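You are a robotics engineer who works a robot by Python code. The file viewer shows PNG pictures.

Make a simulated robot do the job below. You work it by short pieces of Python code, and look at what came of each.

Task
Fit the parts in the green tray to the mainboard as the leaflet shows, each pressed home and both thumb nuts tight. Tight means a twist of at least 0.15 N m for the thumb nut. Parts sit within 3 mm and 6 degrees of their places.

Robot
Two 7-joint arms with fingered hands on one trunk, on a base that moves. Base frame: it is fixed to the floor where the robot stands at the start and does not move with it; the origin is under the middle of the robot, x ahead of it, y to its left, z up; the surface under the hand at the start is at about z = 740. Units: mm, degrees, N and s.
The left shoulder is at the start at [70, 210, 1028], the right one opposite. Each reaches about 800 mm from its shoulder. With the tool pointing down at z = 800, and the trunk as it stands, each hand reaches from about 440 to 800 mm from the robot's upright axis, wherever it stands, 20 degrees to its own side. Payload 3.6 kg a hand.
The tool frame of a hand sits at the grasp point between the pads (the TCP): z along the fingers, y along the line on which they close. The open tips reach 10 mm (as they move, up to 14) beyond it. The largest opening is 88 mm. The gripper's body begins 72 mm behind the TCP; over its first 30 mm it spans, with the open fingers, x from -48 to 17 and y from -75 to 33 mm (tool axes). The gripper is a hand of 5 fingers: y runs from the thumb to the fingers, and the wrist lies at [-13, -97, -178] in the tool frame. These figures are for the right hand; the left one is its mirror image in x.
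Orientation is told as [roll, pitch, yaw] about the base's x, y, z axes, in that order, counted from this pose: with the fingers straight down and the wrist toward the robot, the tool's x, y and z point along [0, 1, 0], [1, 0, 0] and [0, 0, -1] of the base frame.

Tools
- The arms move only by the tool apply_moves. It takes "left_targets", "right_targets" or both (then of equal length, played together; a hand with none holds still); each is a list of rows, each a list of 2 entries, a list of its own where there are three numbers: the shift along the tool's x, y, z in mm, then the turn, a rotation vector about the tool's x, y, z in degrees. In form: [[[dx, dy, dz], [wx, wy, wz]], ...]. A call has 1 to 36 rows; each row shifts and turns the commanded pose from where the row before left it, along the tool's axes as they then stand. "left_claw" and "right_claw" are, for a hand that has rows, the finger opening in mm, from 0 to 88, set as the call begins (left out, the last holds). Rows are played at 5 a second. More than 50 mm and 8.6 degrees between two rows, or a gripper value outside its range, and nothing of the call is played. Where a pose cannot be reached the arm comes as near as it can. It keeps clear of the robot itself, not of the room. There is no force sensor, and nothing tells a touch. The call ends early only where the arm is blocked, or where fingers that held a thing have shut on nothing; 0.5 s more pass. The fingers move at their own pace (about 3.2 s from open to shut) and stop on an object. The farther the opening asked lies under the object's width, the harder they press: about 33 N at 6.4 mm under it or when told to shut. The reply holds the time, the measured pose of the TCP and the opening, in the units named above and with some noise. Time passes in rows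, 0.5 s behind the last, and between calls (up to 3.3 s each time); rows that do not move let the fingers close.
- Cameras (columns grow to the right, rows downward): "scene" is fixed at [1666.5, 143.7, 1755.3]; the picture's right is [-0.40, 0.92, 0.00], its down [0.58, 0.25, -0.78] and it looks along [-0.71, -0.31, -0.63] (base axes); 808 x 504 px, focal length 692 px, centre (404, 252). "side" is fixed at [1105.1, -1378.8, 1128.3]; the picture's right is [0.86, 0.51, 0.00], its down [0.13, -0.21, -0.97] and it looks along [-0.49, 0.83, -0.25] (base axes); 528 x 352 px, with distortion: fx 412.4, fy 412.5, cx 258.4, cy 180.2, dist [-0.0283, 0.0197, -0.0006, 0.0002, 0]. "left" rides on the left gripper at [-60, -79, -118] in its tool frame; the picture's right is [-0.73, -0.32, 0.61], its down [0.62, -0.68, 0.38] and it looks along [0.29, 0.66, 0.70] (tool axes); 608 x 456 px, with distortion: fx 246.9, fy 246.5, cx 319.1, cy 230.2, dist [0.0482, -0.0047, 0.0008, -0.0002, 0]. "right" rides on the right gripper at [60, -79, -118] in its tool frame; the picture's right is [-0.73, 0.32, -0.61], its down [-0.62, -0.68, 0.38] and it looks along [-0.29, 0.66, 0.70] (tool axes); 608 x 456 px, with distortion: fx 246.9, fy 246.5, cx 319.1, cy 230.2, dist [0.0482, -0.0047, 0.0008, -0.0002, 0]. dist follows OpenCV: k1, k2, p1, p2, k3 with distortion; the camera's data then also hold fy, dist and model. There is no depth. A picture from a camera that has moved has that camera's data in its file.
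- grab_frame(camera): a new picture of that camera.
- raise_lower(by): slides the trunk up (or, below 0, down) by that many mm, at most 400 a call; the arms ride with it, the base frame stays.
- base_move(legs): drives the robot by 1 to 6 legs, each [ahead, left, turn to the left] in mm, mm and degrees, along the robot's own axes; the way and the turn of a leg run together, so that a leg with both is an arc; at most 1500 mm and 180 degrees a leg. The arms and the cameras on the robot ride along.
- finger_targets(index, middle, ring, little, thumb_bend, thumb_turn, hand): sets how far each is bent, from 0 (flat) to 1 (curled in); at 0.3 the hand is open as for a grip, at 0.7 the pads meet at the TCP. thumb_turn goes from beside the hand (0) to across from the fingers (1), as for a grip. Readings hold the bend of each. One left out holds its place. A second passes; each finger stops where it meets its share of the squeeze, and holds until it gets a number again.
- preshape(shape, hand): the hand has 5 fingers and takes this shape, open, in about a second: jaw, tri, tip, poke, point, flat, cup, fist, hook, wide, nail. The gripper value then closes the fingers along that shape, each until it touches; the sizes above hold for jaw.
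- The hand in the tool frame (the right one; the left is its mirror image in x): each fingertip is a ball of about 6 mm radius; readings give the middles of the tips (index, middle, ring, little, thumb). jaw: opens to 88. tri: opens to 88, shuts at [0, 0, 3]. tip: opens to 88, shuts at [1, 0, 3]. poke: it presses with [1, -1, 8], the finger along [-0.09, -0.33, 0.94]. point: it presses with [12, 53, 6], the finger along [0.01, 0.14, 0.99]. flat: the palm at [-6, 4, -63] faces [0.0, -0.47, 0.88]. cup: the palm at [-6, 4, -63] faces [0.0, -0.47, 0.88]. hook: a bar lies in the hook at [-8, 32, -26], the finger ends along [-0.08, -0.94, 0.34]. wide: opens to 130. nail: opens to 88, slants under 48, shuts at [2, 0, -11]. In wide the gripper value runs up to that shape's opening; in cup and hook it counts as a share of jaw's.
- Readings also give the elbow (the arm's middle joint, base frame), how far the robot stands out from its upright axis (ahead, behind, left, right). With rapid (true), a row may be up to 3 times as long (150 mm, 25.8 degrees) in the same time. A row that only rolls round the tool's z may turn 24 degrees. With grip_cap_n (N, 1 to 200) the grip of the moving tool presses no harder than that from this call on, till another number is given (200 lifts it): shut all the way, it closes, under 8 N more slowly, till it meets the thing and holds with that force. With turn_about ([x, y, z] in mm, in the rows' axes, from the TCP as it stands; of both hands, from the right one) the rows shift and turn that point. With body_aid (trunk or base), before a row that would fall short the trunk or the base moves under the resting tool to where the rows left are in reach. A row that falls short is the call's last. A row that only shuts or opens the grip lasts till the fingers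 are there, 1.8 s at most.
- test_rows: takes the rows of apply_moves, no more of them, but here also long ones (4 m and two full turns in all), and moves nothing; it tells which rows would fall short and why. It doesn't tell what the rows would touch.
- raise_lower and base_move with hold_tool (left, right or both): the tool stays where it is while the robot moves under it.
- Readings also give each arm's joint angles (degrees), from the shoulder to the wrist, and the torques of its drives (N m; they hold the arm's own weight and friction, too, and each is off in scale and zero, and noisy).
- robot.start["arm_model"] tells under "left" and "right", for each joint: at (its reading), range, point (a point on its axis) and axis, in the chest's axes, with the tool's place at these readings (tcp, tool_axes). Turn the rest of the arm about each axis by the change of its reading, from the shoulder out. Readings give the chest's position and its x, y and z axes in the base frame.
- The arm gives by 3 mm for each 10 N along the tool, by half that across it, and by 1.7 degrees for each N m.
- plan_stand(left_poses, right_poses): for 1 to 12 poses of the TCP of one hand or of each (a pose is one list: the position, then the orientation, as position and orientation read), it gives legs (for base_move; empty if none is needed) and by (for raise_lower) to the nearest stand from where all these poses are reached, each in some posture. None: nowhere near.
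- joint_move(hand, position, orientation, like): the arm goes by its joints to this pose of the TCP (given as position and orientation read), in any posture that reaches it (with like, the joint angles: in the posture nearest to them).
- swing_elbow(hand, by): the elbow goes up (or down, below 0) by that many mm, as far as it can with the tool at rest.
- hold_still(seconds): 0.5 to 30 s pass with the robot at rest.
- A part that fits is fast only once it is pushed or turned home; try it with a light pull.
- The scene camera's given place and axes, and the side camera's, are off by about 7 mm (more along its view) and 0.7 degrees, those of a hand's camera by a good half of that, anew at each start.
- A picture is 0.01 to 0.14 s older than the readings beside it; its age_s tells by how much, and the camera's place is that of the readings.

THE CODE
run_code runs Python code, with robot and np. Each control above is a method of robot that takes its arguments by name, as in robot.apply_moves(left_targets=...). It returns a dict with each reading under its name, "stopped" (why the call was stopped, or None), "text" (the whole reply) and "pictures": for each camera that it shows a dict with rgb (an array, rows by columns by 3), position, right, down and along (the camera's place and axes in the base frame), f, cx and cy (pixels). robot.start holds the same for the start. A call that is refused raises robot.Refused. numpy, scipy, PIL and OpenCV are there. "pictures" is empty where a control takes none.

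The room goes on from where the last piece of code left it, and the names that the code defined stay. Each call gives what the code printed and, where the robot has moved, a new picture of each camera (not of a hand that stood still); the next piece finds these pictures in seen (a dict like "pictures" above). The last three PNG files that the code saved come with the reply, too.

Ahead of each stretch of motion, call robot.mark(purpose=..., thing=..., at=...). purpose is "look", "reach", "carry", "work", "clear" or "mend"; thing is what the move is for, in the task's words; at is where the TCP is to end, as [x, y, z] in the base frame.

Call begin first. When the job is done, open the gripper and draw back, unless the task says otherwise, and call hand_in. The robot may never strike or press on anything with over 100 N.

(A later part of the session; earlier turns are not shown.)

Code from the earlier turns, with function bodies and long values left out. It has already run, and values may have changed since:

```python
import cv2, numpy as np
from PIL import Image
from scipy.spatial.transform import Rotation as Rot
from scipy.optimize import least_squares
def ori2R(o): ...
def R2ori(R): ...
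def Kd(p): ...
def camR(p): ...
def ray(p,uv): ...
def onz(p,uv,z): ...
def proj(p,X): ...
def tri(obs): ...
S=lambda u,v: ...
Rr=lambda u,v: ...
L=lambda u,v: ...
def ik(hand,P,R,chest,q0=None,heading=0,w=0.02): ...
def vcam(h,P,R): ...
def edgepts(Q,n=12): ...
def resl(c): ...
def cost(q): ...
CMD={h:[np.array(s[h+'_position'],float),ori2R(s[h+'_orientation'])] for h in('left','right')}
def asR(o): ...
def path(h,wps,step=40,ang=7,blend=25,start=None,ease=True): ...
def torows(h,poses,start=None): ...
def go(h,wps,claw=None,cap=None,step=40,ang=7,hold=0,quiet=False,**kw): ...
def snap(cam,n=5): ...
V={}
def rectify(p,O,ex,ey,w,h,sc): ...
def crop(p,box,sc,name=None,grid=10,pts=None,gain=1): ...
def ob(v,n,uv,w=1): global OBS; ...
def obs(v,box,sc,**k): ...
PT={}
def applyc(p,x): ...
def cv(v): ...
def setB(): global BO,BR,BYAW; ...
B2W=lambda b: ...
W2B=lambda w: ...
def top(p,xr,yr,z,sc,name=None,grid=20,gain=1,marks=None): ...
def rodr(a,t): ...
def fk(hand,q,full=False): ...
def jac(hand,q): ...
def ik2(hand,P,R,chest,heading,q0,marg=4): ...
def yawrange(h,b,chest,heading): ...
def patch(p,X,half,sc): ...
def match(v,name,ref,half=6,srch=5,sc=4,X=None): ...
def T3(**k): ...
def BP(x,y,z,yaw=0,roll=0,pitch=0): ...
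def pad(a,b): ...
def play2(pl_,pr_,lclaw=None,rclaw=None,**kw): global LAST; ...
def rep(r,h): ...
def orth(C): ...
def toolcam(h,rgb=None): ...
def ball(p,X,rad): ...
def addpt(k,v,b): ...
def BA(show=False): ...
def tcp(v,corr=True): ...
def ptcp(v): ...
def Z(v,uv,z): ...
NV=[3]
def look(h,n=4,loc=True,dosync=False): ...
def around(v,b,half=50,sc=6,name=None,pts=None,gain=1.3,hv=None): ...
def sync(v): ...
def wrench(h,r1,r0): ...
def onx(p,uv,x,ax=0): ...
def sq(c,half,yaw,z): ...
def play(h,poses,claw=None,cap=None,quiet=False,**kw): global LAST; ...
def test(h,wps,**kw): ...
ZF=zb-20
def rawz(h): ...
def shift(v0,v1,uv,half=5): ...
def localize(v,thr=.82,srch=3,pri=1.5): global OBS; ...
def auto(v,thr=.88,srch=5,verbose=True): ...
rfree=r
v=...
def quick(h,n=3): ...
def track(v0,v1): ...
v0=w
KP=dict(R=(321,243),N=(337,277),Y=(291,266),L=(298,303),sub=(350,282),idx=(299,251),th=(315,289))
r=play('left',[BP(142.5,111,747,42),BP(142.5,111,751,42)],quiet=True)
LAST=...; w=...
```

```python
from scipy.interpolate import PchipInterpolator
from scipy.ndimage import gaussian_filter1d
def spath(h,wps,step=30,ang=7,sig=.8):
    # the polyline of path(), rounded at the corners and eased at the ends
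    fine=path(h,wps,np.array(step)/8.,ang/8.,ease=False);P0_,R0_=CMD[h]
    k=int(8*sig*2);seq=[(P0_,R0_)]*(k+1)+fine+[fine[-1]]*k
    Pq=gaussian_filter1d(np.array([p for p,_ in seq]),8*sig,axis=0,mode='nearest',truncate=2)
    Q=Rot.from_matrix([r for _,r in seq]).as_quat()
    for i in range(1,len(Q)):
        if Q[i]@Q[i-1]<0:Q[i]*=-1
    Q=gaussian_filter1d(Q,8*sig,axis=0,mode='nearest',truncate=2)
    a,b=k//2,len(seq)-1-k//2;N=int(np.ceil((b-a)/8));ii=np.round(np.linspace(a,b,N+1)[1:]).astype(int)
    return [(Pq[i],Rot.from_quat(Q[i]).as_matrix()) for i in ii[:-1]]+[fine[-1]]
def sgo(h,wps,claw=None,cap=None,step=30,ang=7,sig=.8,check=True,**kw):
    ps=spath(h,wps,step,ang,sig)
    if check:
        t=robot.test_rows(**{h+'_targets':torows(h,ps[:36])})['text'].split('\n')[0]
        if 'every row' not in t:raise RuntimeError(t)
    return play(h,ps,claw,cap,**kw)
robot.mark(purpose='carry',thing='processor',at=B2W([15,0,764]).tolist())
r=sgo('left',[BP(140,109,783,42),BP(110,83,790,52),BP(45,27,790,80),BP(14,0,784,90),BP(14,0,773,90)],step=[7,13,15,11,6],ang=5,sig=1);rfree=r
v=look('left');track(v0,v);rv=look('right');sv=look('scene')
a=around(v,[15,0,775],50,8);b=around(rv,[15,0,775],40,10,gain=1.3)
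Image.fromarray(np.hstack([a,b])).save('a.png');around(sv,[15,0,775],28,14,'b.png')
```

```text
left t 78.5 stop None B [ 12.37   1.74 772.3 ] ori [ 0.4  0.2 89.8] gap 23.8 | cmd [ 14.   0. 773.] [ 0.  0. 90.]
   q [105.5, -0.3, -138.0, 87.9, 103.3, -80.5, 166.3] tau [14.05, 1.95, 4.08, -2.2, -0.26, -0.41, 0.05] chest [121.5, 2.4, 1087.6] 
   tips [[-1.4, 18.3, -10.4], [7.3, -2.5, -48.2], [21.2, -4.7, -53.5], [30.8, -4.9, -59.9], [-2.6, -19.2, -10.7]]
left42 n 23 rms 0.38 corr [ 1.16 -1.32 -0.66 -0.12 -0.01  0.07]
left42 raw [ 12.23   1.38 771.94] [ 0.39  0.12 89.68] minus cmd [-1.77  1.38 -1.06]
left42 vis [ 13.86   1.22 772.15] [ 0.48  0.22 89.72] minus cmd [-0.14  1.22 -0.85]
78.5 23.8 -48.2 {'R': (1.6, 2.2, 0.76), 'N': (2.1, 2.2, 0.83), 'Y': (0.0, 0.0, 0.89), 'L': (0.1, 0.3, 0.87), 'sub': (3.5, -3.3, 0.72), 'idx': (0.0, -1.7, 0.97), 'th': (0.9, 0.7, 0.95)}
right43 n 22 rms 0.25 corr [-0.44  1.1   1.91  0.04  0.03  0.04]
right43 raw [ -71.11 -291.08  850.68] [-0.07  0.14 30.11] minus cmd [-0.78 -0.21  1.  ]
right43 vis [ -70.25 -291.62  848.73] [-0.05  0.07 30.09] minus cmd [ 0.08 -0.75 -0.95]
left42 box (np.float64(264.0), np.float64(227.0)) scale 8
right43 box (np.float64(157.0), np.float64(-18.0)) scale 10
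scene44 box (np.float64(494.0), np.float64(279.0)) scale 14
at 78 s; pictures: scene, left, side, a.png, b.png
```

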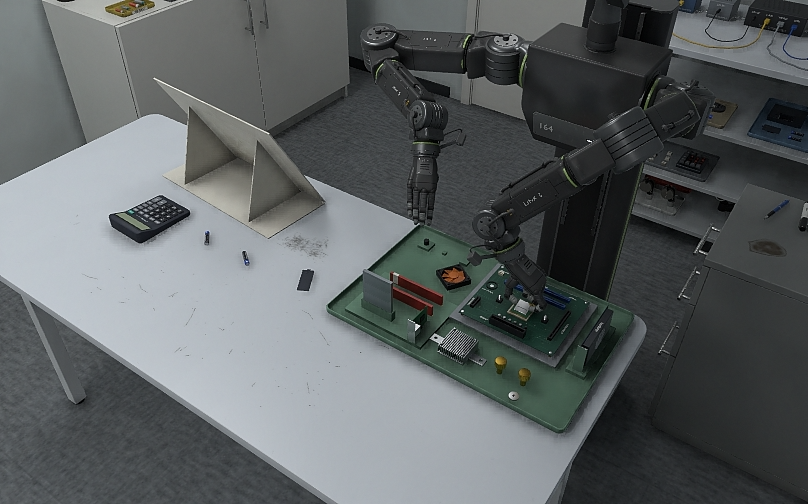

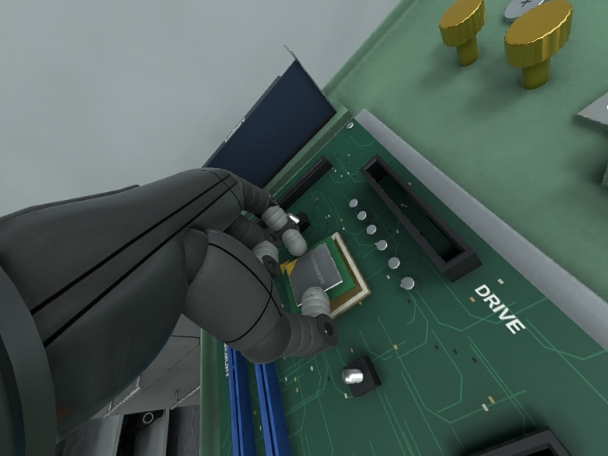

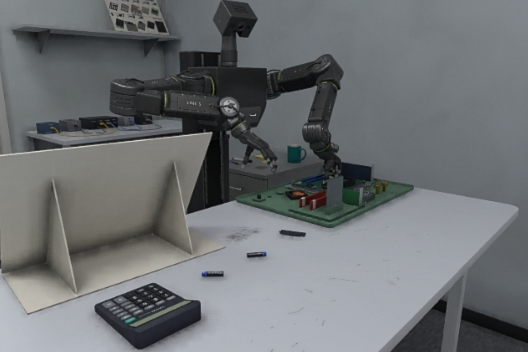

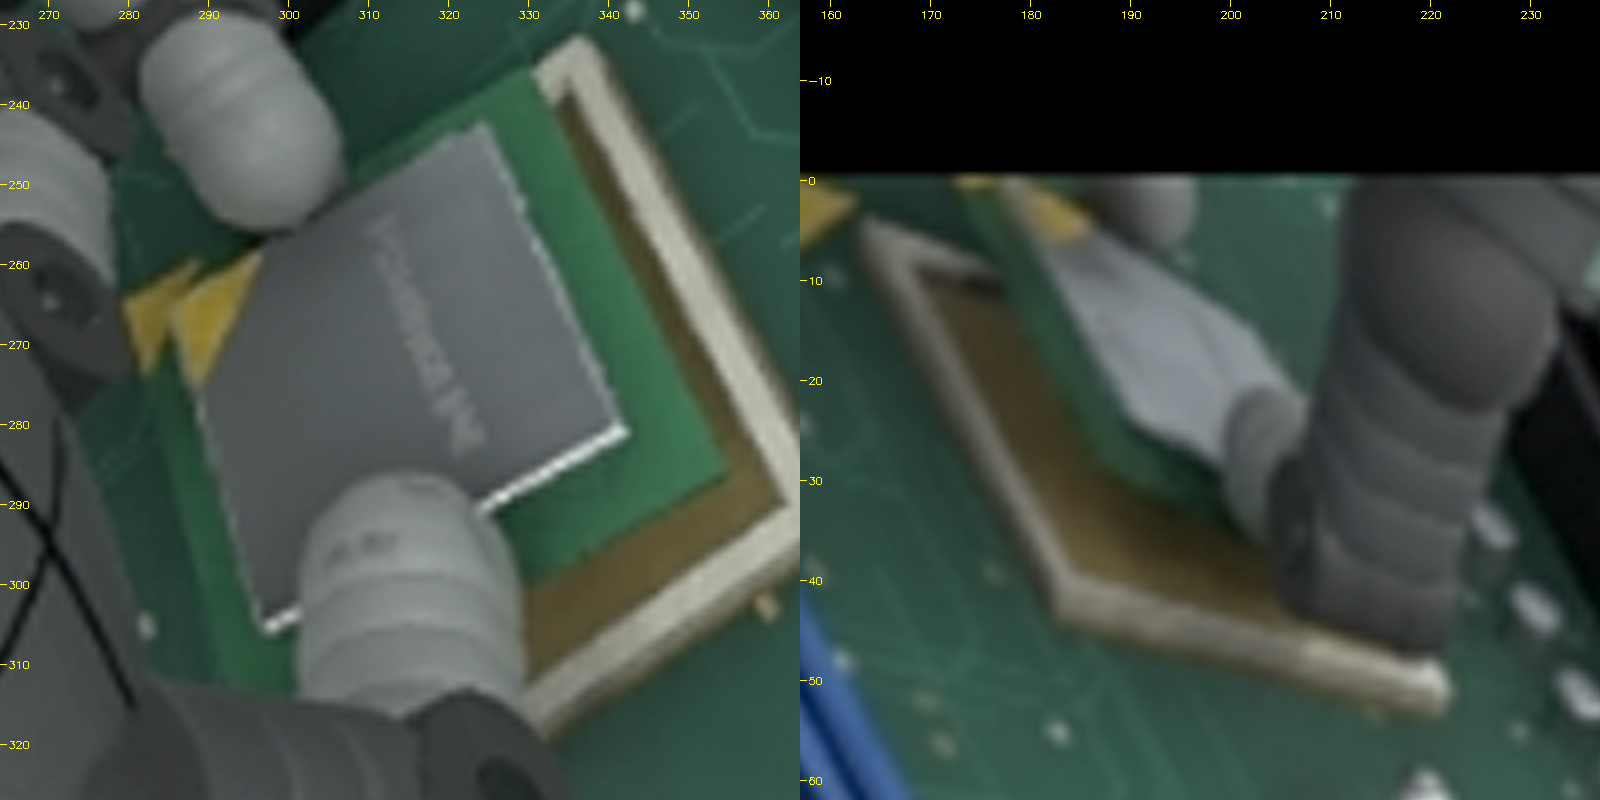

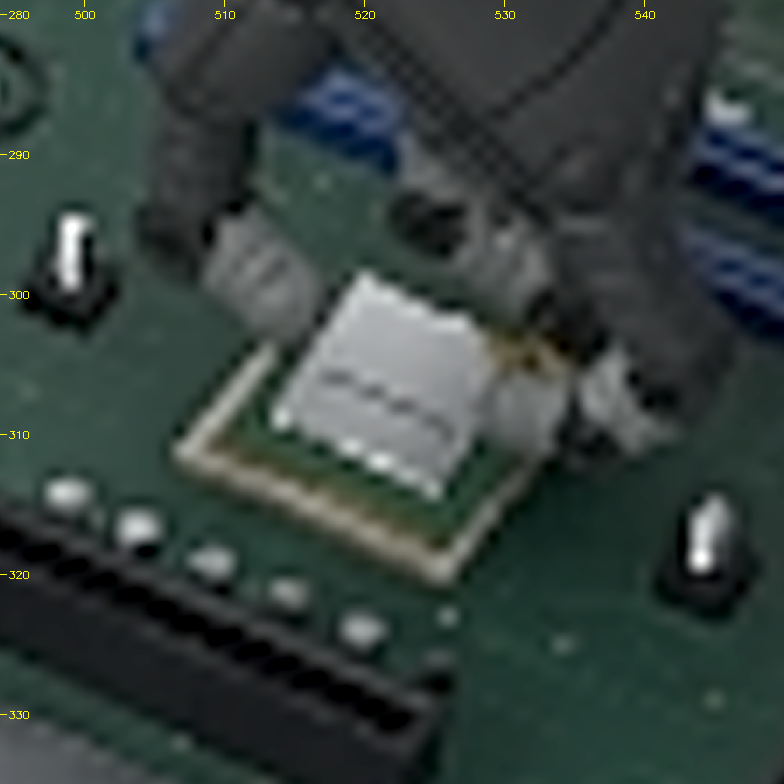

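```python
def fitpose(data,x0,pri=None,extra=None):
    # data: (view, model point, uv[, weight]); pose in board axes: xyz + euler
    def f(x):
        R=Rot.from_euler('xyz',x[3:],degrees=True).as_matrix()
        r=[(proj(cv(d[0]),B2W(x[:3]+R@np.array(d[1],float)))-d[2])*(d[3] if len(d)>3 else 1)/.4 for d in data]
        if pri is not None:r.append((x-x0)/np.array(pri))
        return np.concatenate(r)
    x0=np.array(x0,float);r=least_squares(f,x0,loss='soft_l1')
    print('pose',r.x,'sd',np.sqrt(np.diag(np.linalg.inv(r.jac.T@r.jac))),'\nres',(r.fun[:2*len(data)]*.4).round(1).reshape(-1,2).tolist());return r.x
def xf(x,P):return x[:3]+np.array(P,float)@Rot.from_euler('xyz',x[3:],degrees=True).as_matrix().T
h_=14.2;NL,FLc,FR,NR=[-h_,h_,4.6],[h_,h_,4.6],[h_,-h_,4.6],[-h_,-h_,4.6]
x=fitpose([(v,NL,(285.3,264.6)),(v,FLc,(324.3,242)),(v,FR,(342.5,280.7)),(v,NR,(297.2,305.8)),(v,[18.7,-18.7,1.2],(355.5,285.5),.5),(rv,NR,(190.2,24)),(rv,[-18.7,-18.7,1.2],(186,28.3),.4),(sv,NR,(520,298)),(sv,FR,(513.2,309.2)),(sv,FLc,(525.3,314.4))],[15,0,775,0,10,0])
print(xf(x,sq((0,0),18.7,0,0)))
zr=PT['skFL'][2]
print('rim outer',Z(v,(336.8,230.7),zr),'inner',Z(v,(335.3,236.8),zr),Z(v,(362.2,290),zr), 'left19 inner',Z('left19',(396,265),zr),Z('left19',(354,304.6),zr))
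print('pad corners',T3(left19=(356.5,305.5),left42=(335.6,239),right2=(202.5,22.3)),T3(left19=(397,267.3),right2=(216.5,49)))
around(v,[15,0,775],60,10,'a.png',pts=[xf(x,sq((0,0),18.7,0,1.6)),xf(x,sq((0,0),14.2,0,4.6)),sq((15,0),19.3,0,zr)])
```

```text
pose [ 14.45   2.57 772.14   0.61  13.63  -0.37] sd [0.27 0.26 0.36 0.87 1.09 0.47] 
res [[-0.1, 0.2], [0.2, -0.4], [0.1, -0.1], [0.1, 0.4], [0.0, 0.2], [-0.1, -0.7], [0.2, -0.3], [0.0, 1.1], [0.1, -0.3], [0.4, 0.1]]
[[ 32.79  21.15 767.93]
 [ -3.56  21.38 776.74]
 [ -3.89 -16.02 776.36]
 [ 32.45 -16.25 767.54]
 [ 32.79  21.15 767.93]]
rim outer [ 37.38  22.61 766.85] inner [ 34.63  19.56 766.85] [ 34.3  -19.32 766.85] left19 inner [ 34.43 -19.54 766.85] [ 34.36  19.4  766.85]
pad corners (array([ 33.3 ,  19.21, 765.41]), np.float64(0.5)) (array([ 31.63, -18.82, 767.53]), np.float64(1.2))
left42 box (np.float64(254.0), np.float64(217.0)) scale 10
at 78 s; pictures: a.png
```

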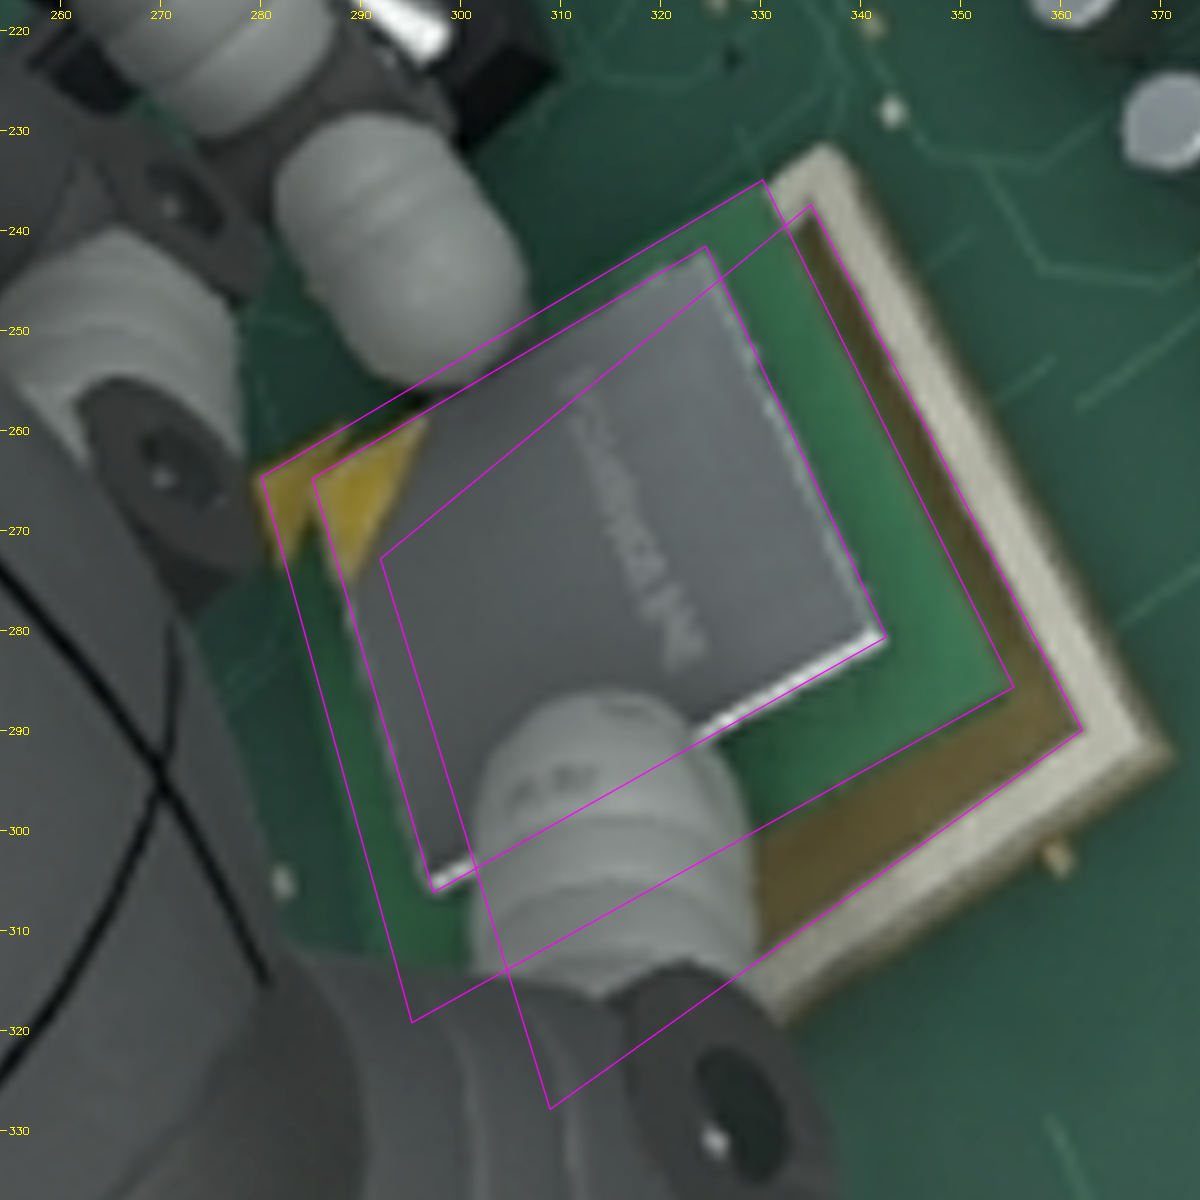

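```python
def rel(h,d,rot=(0,0,0),about=None,base=None):
    P,R=base or CMD[h];dR=BR@Rot.from_euler('xyz',rot,degrees=True).as_matrix()@BR.T
    c=P if about is None else B2W(about)
    return (c+dR@(P-c)+BR@np.array(d,float),dR@R)
P1=W2B(tcp(v)[0])
r=play('left',[rel('left',(-.1,-2.55,0),(0,0,.35)),rel('left',(-.1,-2.55,-.4),(0,0,.35))])
v=look('left');P2=W2B(tcp(v)[0]);print(P2-P1)
e=np.array([-.1,-2.55])-(P2-P1)[:2]
r=play('left',[rel('left',(e[0],e[1],-dz)) for dz in(1,3,5,6.4)]);wrench('left',r,rfree)
v=look('left');print(W2B(tcp(v)[0])-P1);rv=look('right')
a=around(v,[15,0,768],55,8);b=around(rv,[15,0,768],40,11,gain=1.5)
Image.fromarray(np.hstack([a,b])).save('a.png')
```

```text
left t 79.1 stop None B [ 12.77  -1.45 772.4 ] ori [ 0.4  0.3 90.3] gap 23.8 | cmd [ 13.9   -2.55 772.6 ] [ 0.    0.   90.35]
   q [105.3, -0.6, -137.7, 87.2, 103.7, -81.0, 166.4] tau [13.31, 1.03, 4.22, -2.56, -0.27, -0.4, 0.05] chest [121.5, 2.3, 1087.6] 
   tips [[-1.4, 18.3, -10.4], [7.3, -2.5, -48.2], [21.2, -4.7, -53.5], [30.8, -4.9, -59.9], [-2.6, -19.2, -10.7]]
left45 n 23 rms 0.38 corr [-0.03 -1.    0.05 -0.09 -0.04  0.18]
left45 raw [ 14.03  -1.75 771.77] [ 0.34  0.06 90.28] minus cmd [ 0.13  0.8  -0.83]
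left45 vis [ 14.34  -1.15 772.2 ] [ 0.51  0.15 90.22] minus cmd [ 0.44  1.4  -0.4 ]
[ 0.49 -2.37  0.05]
left t 80.3 stop None B [ 12.93  -1.72 766.9 ] ori [ 0.4  0.3 90.3] gap 23.8 | cmd [ 13.31  -2.73 766.2 ] [ 0.    0.   90.35]
   q [104.5, -0.9, -137.9, 86.9, 103.3, -80.7, 166.8] tau [13.19, 0.81, 3.98, -2.66, -0.3, -0.32, 0.0] chest [121.5, 2.4, 1087.6] 
   tips [[-1.4, 18.3, -10.4], [7.3, -2.5, -48.2], [21.2, -4.7, -53.5], [30.8, -4.9, -59.9], [-2.6, -19.2, -10.7]]
wrench on tool (tool axes) [ 3.66  3.98 -3.97  1.01 -0.59  0.33] | vertical only: F -0.9 at x,y 13.6 -15.8
left46 n 22 rms 0.35 corr [ 0.46 -0.63  0.7  -0.12 -0.03  0.05]
left46 raw [ 12.88  -2.13 766.97] [ 0.47  0.09 90.17] minus cmd [-0.43  0.6   0.77]
left46 vis [ 13.15  -1.61 766.42] [ 0.56  0.17 90.22] minus cmd [-0.16  1.12  0.22]
[-0.7  -2.83 -5.73]
right47 n 21 rms 0.17 corr [-0.45  1.08  1.9   0.05  0.03  0.04]
right47 raw [ -71.11 -291.07  850.68] [-0.07  0.14 30.11] minus cmd [-0.78 -0.2   1.  ]
right47 vis [ -70.26 -291.59  848.74] [-0.05  0.07 30.1 ] minus cmd [ 0.07 -0.72 -0.94]
left46 box (np.float64(260.0), np.float64(218.0)) scale 8
right47 box (np.float64(155.0), np.float64(-11.0)) scale 11
at 80 s; pictures: scene, left, side, a.png
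```

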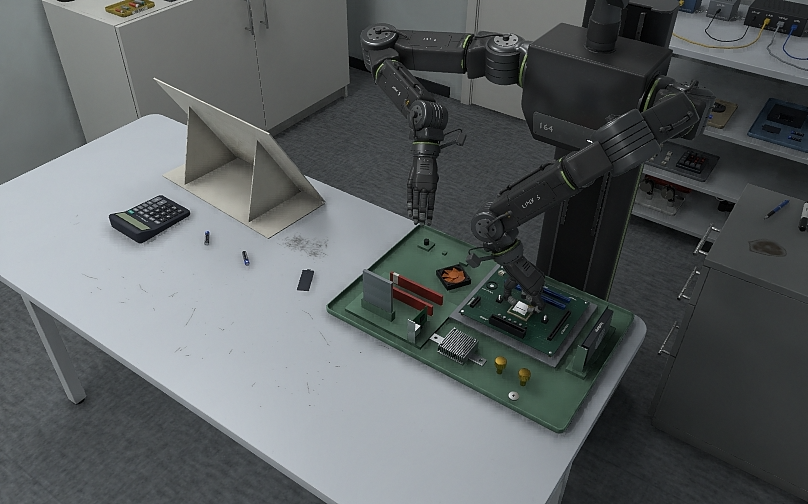

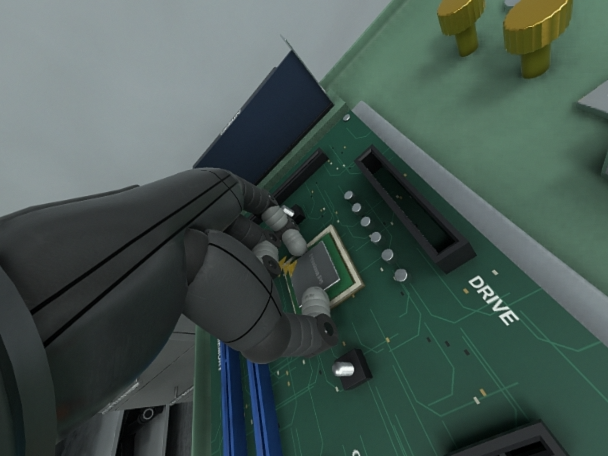

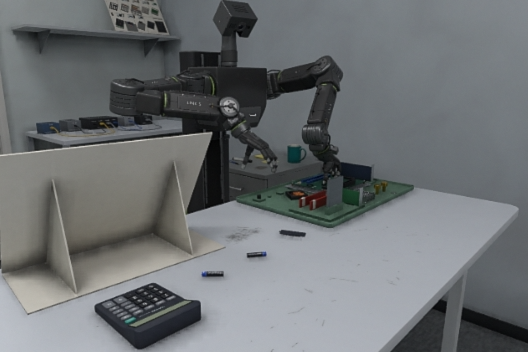

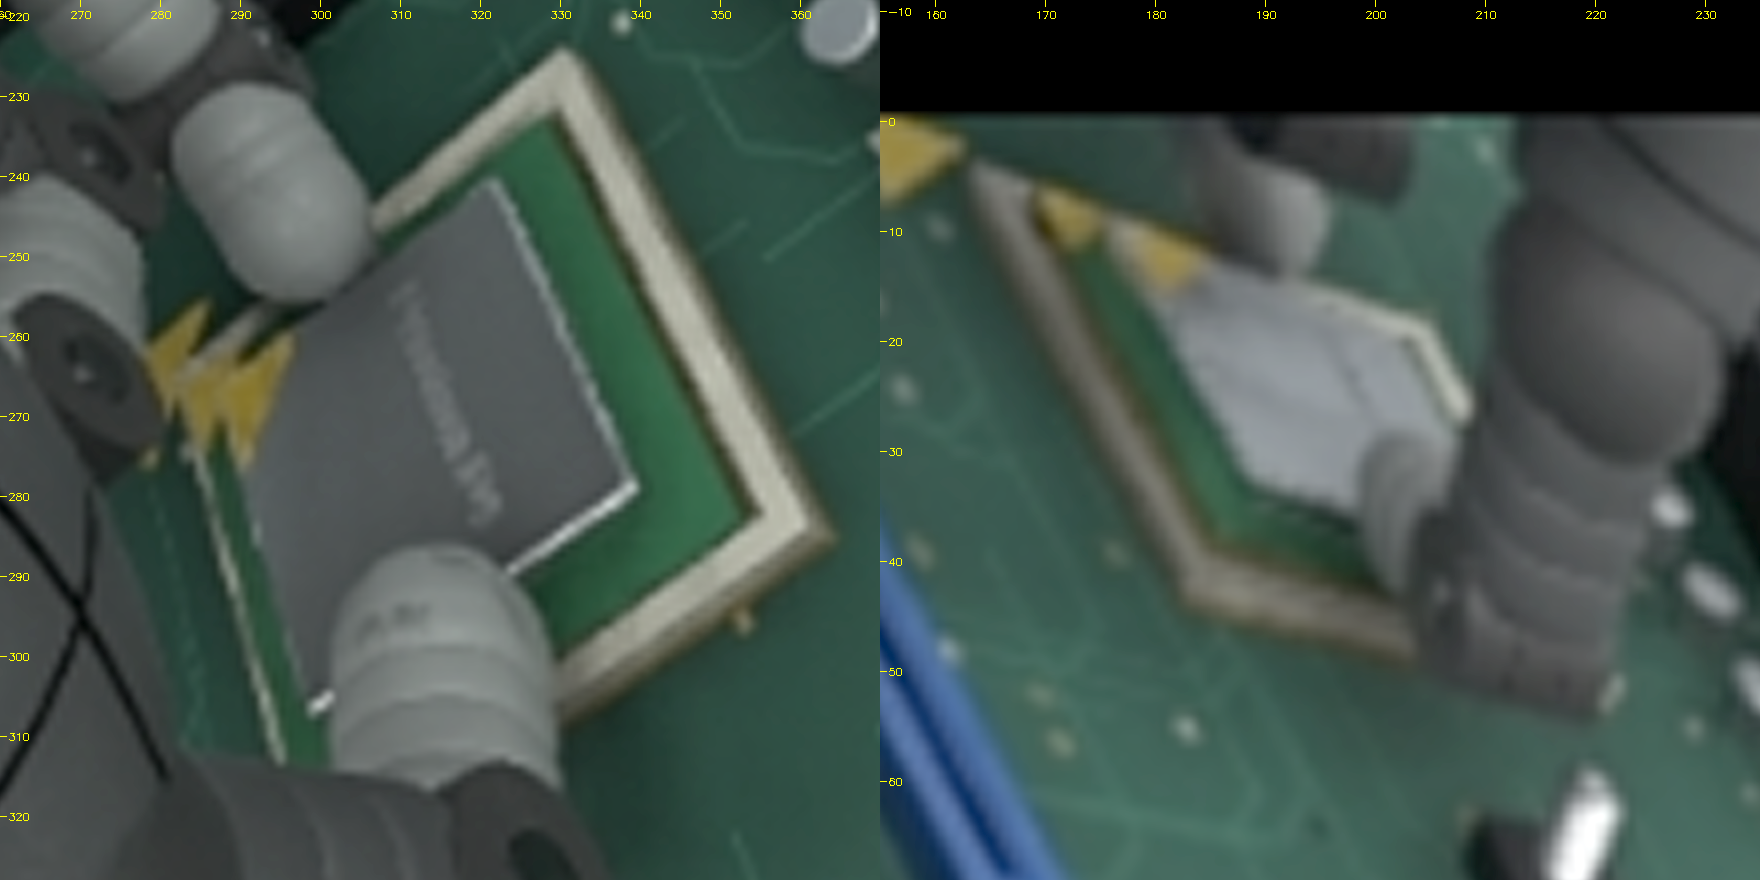

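```python
r=play('left',[rel('left',(.6,.2,-.3)),rel('left',(.6,.2,-1.6)),rel('left',(.6,.2,-3.2))]);wrench('left',r,rfree)
v=look('left');rv=look('right');sv=look('scene')
a=around(v,[15,0,768],50,8);b=around(rv,[15,0,768],40,10,gain=1.5)
Image.fromarray(np.hstack([a,b])).save('a.png');around(sv,[15,0,768],28,14,'b.png')
```

```text
left t 81.0 stop None B [ 13.31  -1.13 764.5 ] ori [ 0.4  0.3 90.3] gap 24.5 | cmd [ 13.91  -2.53 763.  ] [ 0.    0.   90.35]
   q [104.2, -1.0, -138.0, 86.5, 103.2, -80.6, 166.6] tau [12.61, 1.0, 4.16, -2.6, -0.27, -0.08, -0.04] chest [121.3, 2.5, 1087.6] 
   tips [[-1.4, 18.3, -10.4], [7.3, -2.5, -48.2], [21.2, -4.7, -53.5], [30.8, -4.9, -59.9], [-2.6, -19.2, -10.7]]
wrench on tool (tool axes) [ 3.85  4.2  -5.03  0.91 -0.62  0.31] | vertical only: F -1.8 at x,y 1.6 78.1
left48 n 21 rms 0.34 corr [-0.08 -0.5   1.37 -0.1  -0.02  0.08]
left48 raw [ 14.24  -2.91 765.71] [ 0.43  0.1  90.19] minus cmd [ 0.32 -0.38  2.71]
left48 vis [ 13.88  -1.83 764.98] [ 0.52  0.18 90.2 ] minus cmd [-0.03  0.7   1.98]
right49 n 21 rms 0.19 corr [-0.42  0.99  1.95  0.04  0.02  0.04]
right49 raw [ -71.28 -291.13  850.8 ] [-0.08  0.13 30.11] minus cmd [-0.95 -0.26  1.12]
right49 vis [ -70.36 -291.58  848.87] [-0.05  0.07 30.1 ] minus cmd [-0.04 -0.71 -0.81]
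left48 box (np.float64(262.0), np.float64(223.0)) scale 8
right49 box (np.float64(155.0), np.float64(-11.0)) scale 10
scene50 box (np.float64(493.0), np.float64(281.0)) scale 14
at 81 s; pictures: scene, side, a.png, b.png
```

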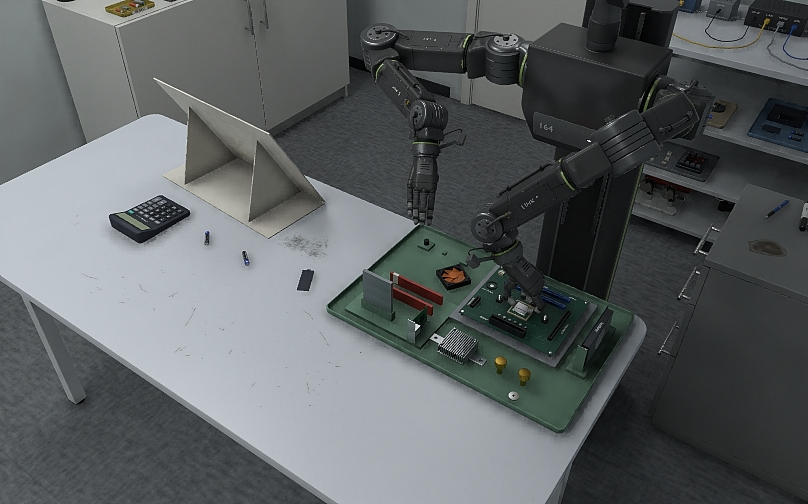

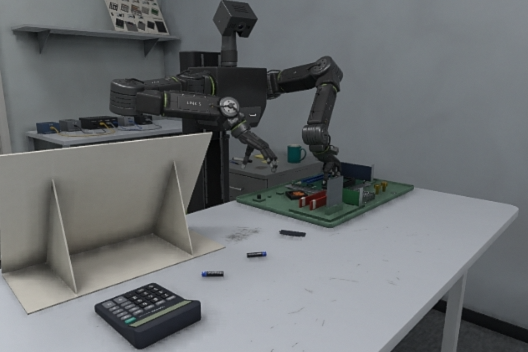

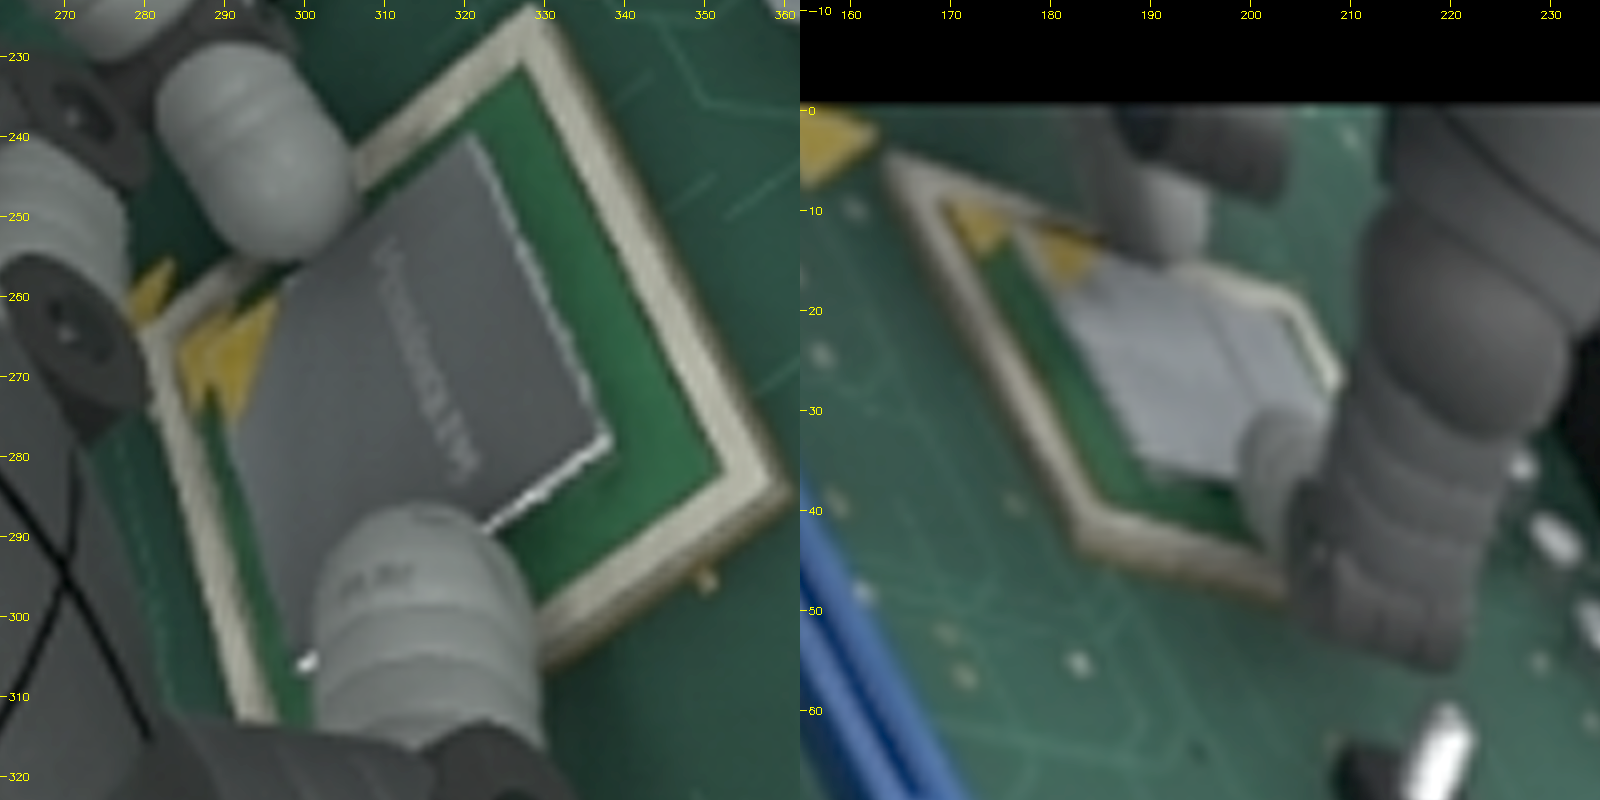

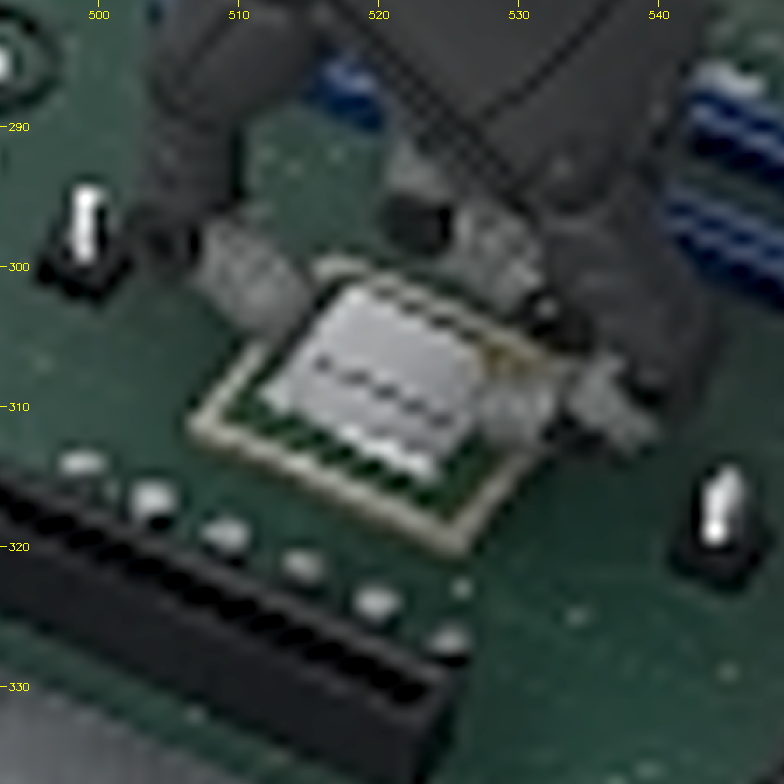

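```python
robot.mark(purpose='work',thing='processor',at=B2W([14,-2,762]).tolist())
b0=list(CMD['left']);rv0=rv
r=play('left',[rel('left',(0,0,-d)) for d in(3,6,8.5)]);wrench('left',r,rfree);print(rawz('left'))
w=quick('right');print('pressed',shift(rv0,w,(175,14),5),shift(rv0,w,(189,33),4))
r=play('left',[rel('left',(0,0,d),base=b0) for d in(-4,0,2.3)]);wrench('left',r,rfree)
v=look('left');w=quick('right');print('pulled',shift(rv0,w,(175,14),5),shift(rv0,w,(189,33),4))
a=around(v,[15,0,768],50,8);b=crop(V[w],(155,-11,235,69),10,gain=1.5)
Image.fromarray(np.hstack([a,b])).save('a.png')
```

```text
left t 82.1 stop None B [ 13.71  -2.47 761.6 ] ori [ 0.1  0.  90.3] gap 26.7 | cmd [ 13.91  -2.53 754.5 ] [ 0.    0.   90.35]
   q [103.5, -1.1, -138.2, 85.9, 102.7, -80.4, 166.8] tau [7.89, 0.05, 2.5, -0.8, -0.04, 1.65, -0.08] chest [120.0, 3.3, 1087.5] 
   tips [[-1.7, 18.7, -12.0], [7.3, -2.5, -48.2], [21.2, -4.7, -53.5], [30.8, -4.9, -59.9], [-0.6, -17.8, -12.4]]
wrench on tool (tool axes) [  0.6    1.32 -17.51  -0.12   0.22  -0.17] | vertical only: F -16.7 at x,y 15.3 24.6
760.9228664177753
pressed (np.float64(0.3), np.float64(0.7), 0.82) (np.float64(-0.5), np.float64(1.2), 0.99)
left t 83.2 stop None B [ 13.78  -0.92 766.5 ] ori [ 0.2 -0.1 90.3] gap 24.2 | cmd [ 13.91  -2.53 765.3 ] [ 0.    0.   90.35]
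   q [104.3, -0.6, -137.8, 86.9, 102.8, -80.8, 167.0] tau [13.75, 1.51, 4.27, -2.63, -0.17, -0.56, -0.02] chest [122.1, 2.7, 1087.5] 
   tips [[-2.7, 17.8, -10.8], [7.3, -2.5, -48.2], [21.2, -4.7, -53.5], [30.8, -4.9, -59.9], [-0.8, -18.8, -11.4]]
wrench on tool (tool axes) [ 2.74  2.96 -1.25  0.77 -0.62  0.33] | vertical only: F 1.0 at x,y 148.9 17.8
left52 n 23 rms 0.35 corr [ 0.48 -0.9   0.59 -0.03  0.02  0.16]
left52 raw [ 12.94  -1.43 766.07] [ 0.28  0.02 90.3 ] minus cmd [-0.97  1.09  0.77]
left52 vis [ 13.59  -0.65 765.71] [ 0.38  0.1  90.21] minus cmd [-0.32  1.88  0.41]
pulled (np.float64(-1.3), np.float64(-2.8), 0.66) (np.float64(-0.6), np.float64(-2.3), 0.98)
left52 box (np.float64(264.0), np.float64(224.0)) scale 8
at 83 s; pictures: scene, side, a.png
```

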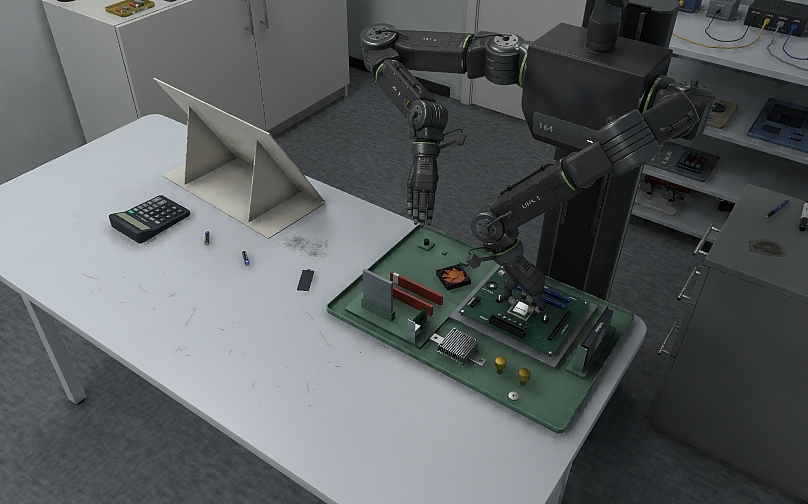

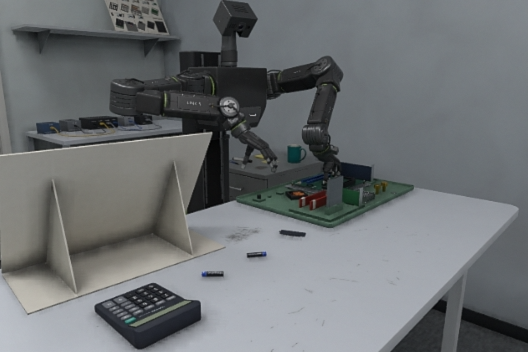

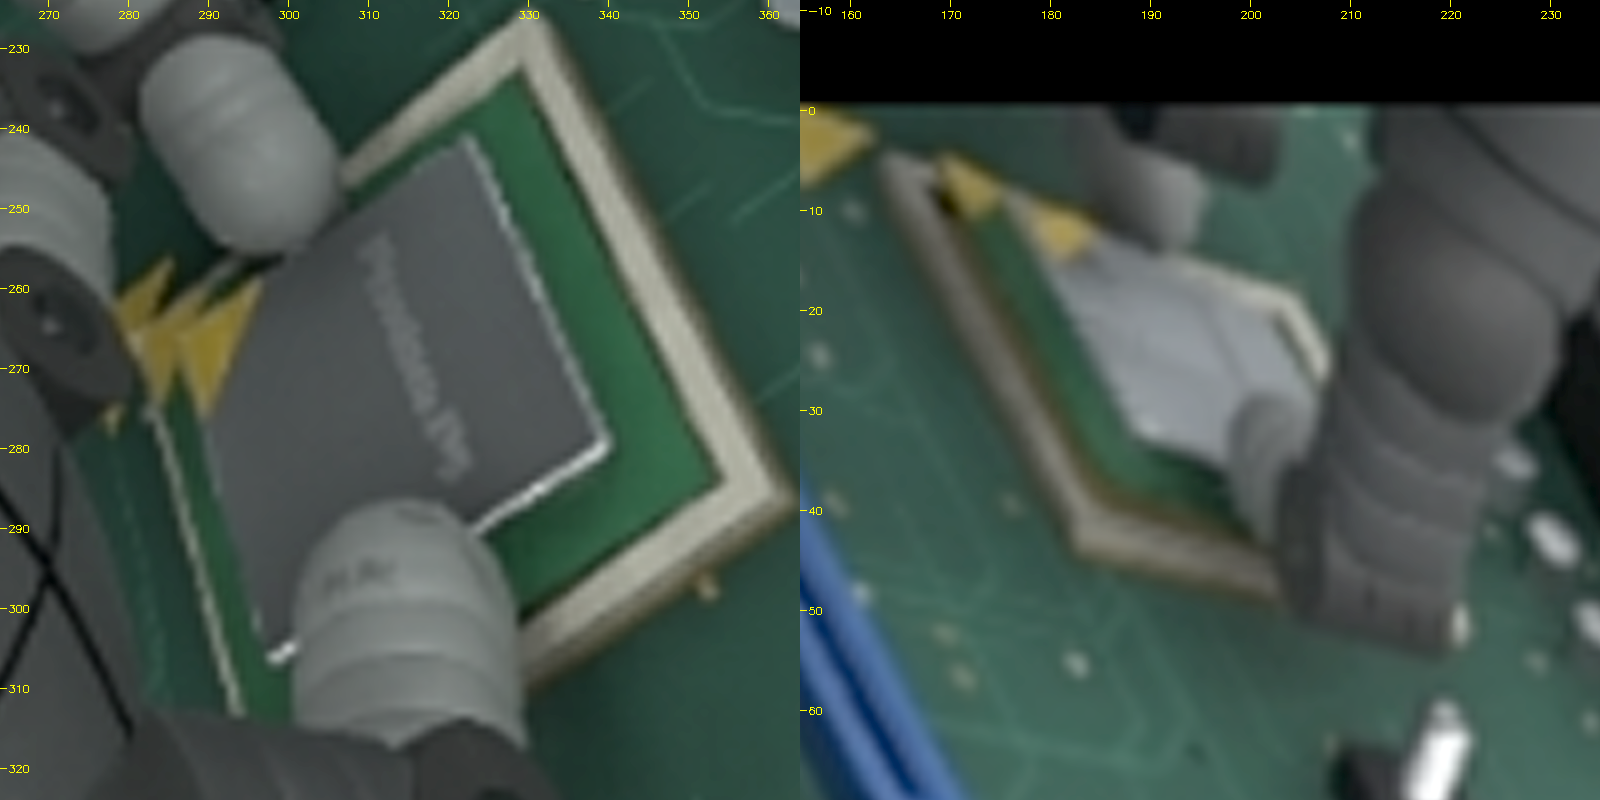

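```python
r=play('left',[rel('left',(.2,-.2,d),base=b0) for d in(.5,-1.2)],quiet=True)
r=play('left',[CMD['left'],CMD['left'],rel('left',(0,0,3)),rel('left',(0,0,7.5))],claw=28)
w0=quick('right');print('released',shift(rv0,w0,(175,14),5),shift(rv0,w0,(189,33),4))
r=play('left',[CMD['left']],claw=12,cap=200);rfree=r
v1=look('left')
r=play('left',[rel('left',(0,0,-d)) for d in(3,6,9,12)]);wrench('left',r,rfree)
v=look('left');w=quick('right');print('pressed',shift(w0,w,(175,14),5),shift(w0,w,(189,35),4))
a=around(v1,[15,0,768],50,8,pts=[sq((15,0),14.2,0,769)]);b=around(v,[15,0,768],50,8,pts=[sq((15,0),14.2,0,769)])
Image.fromarray(np.hstack([a,b])).save('a.png')
```

```text
left t 85.3 stop None B [ 14.5   -1.89 768.8 ] ori [ 0.2 -0.1 90.3] gap 28.1 | cmd [ 14.11  -2.73 769.3 ] [ 0.    0.   90.35]
   q [104.6, -0.5, -137.4, 87.0, 102.9, -81.2, 166.8] tau [13.77, 1.47, 4.15, -2.48, -0.21, -0.49, 0.01] chest [122.1, 2.7, 1087.5] 
   tips [[-1.5, 20.1, -10.6], [7.0, -3.5, -41.2], [20.7, -5.6, -48.9], [30.4, -7.0, -53.6], [-0.8, -21.3, -11.5]]
released (np.float64(-0.6), np.float64(-0.3), 0.86) (np.float64(-1.2), np.float64(1.0), 0.99)
left t 86.8 stop None B [ 14.48  -1.79 768.7 ] ori [ 0.2 -0.1 90.3] gap 12.0 | cmd [ 14.11  -2.73 769.3 ] [ 0.    0.   90.35]
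   q [104.6, -0.5, -137.4, 87.0, 102.9, -81.2, 166.8] tau [13.55, 1.53, 4.16, -2.41, -0.21, -0.45, 0.01] chest [122.1, 2.7, 1087.5] 
   tips [[-1.9, 11.6, -10.4], [6.8, -2.5, -39.3], [20.9, -5.6, -46.3], [30.2, -7.2, -52.0], [-2.2, -12.7, -11.4]]
left55 n 23 rms 0.36 corr [ 0.69 -0.84 -1.37 -0.07 -0.01  0.18]
left55 raw [ 12.92  -0.82 768.3 ] [ 0.19 -0.   90.29] minus cmd [-1.19  1.91 -1.  ]
left55 vis [ 14.15  -1.47 769.18] [ 0.34  0.09 90.22] minus cmd [ 0.03  1.26 -0.12]
left t 88.2 stop None B [ 12.58  -2.93 763.2 ] ori [ 0.  -0.2 90.4] gap 14.3 | cmd [ 14.11  -2.73 757.3 ] [ 0.    0.   90.35]
   q [103.5, -0.9, -137.7, 86.0, 102.4, -81.1, 167.0] tau [7.97, 0.41, 2.9, -0.84, 0.17, 1.24, -0.1] chest [120.5, 3.6, 1087.7] 
   tips [[-3.3, 12.0, -11.8], [7.0, -3.0, -39.6], [20.9, -5.6, -46.3], [30.2, -7.2, -52.0], [-1.5, -11.7, -11.9]]
wrench on tool (tool axes) [ -1.13   0.24 -14.15  -0.32   0.3   -0.19] | vertical only: F -14.5 at x,y 5.6 22.0
left56 n 22 rms 0.34 corr [ 1.08 -1.78  0.13 -0.05 -0.    0.08]
left56 raw [ 12.45  -2.44 763.54] [ 0.09 -0.17 90.28] minus cmd [-1.67  0.29  6.24]
left56 vis [ 14.2   -1.57 763.46] [ 0.16 -0.12 90.25] minus cmd [0.08 1.16 6.16]
pressed (np.float64(0.7), np.float64(0.6), 0.86) (np.float64(0.1), np.float64(-0.1), 0.97)
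left55 box (np.float64(267.0), np.float64(225.0)) scale 8
left56 box (np.float64(260.0), np.float64(222.0)) scale 8
at 88 s; pictures: scene, left, side, a.png
```

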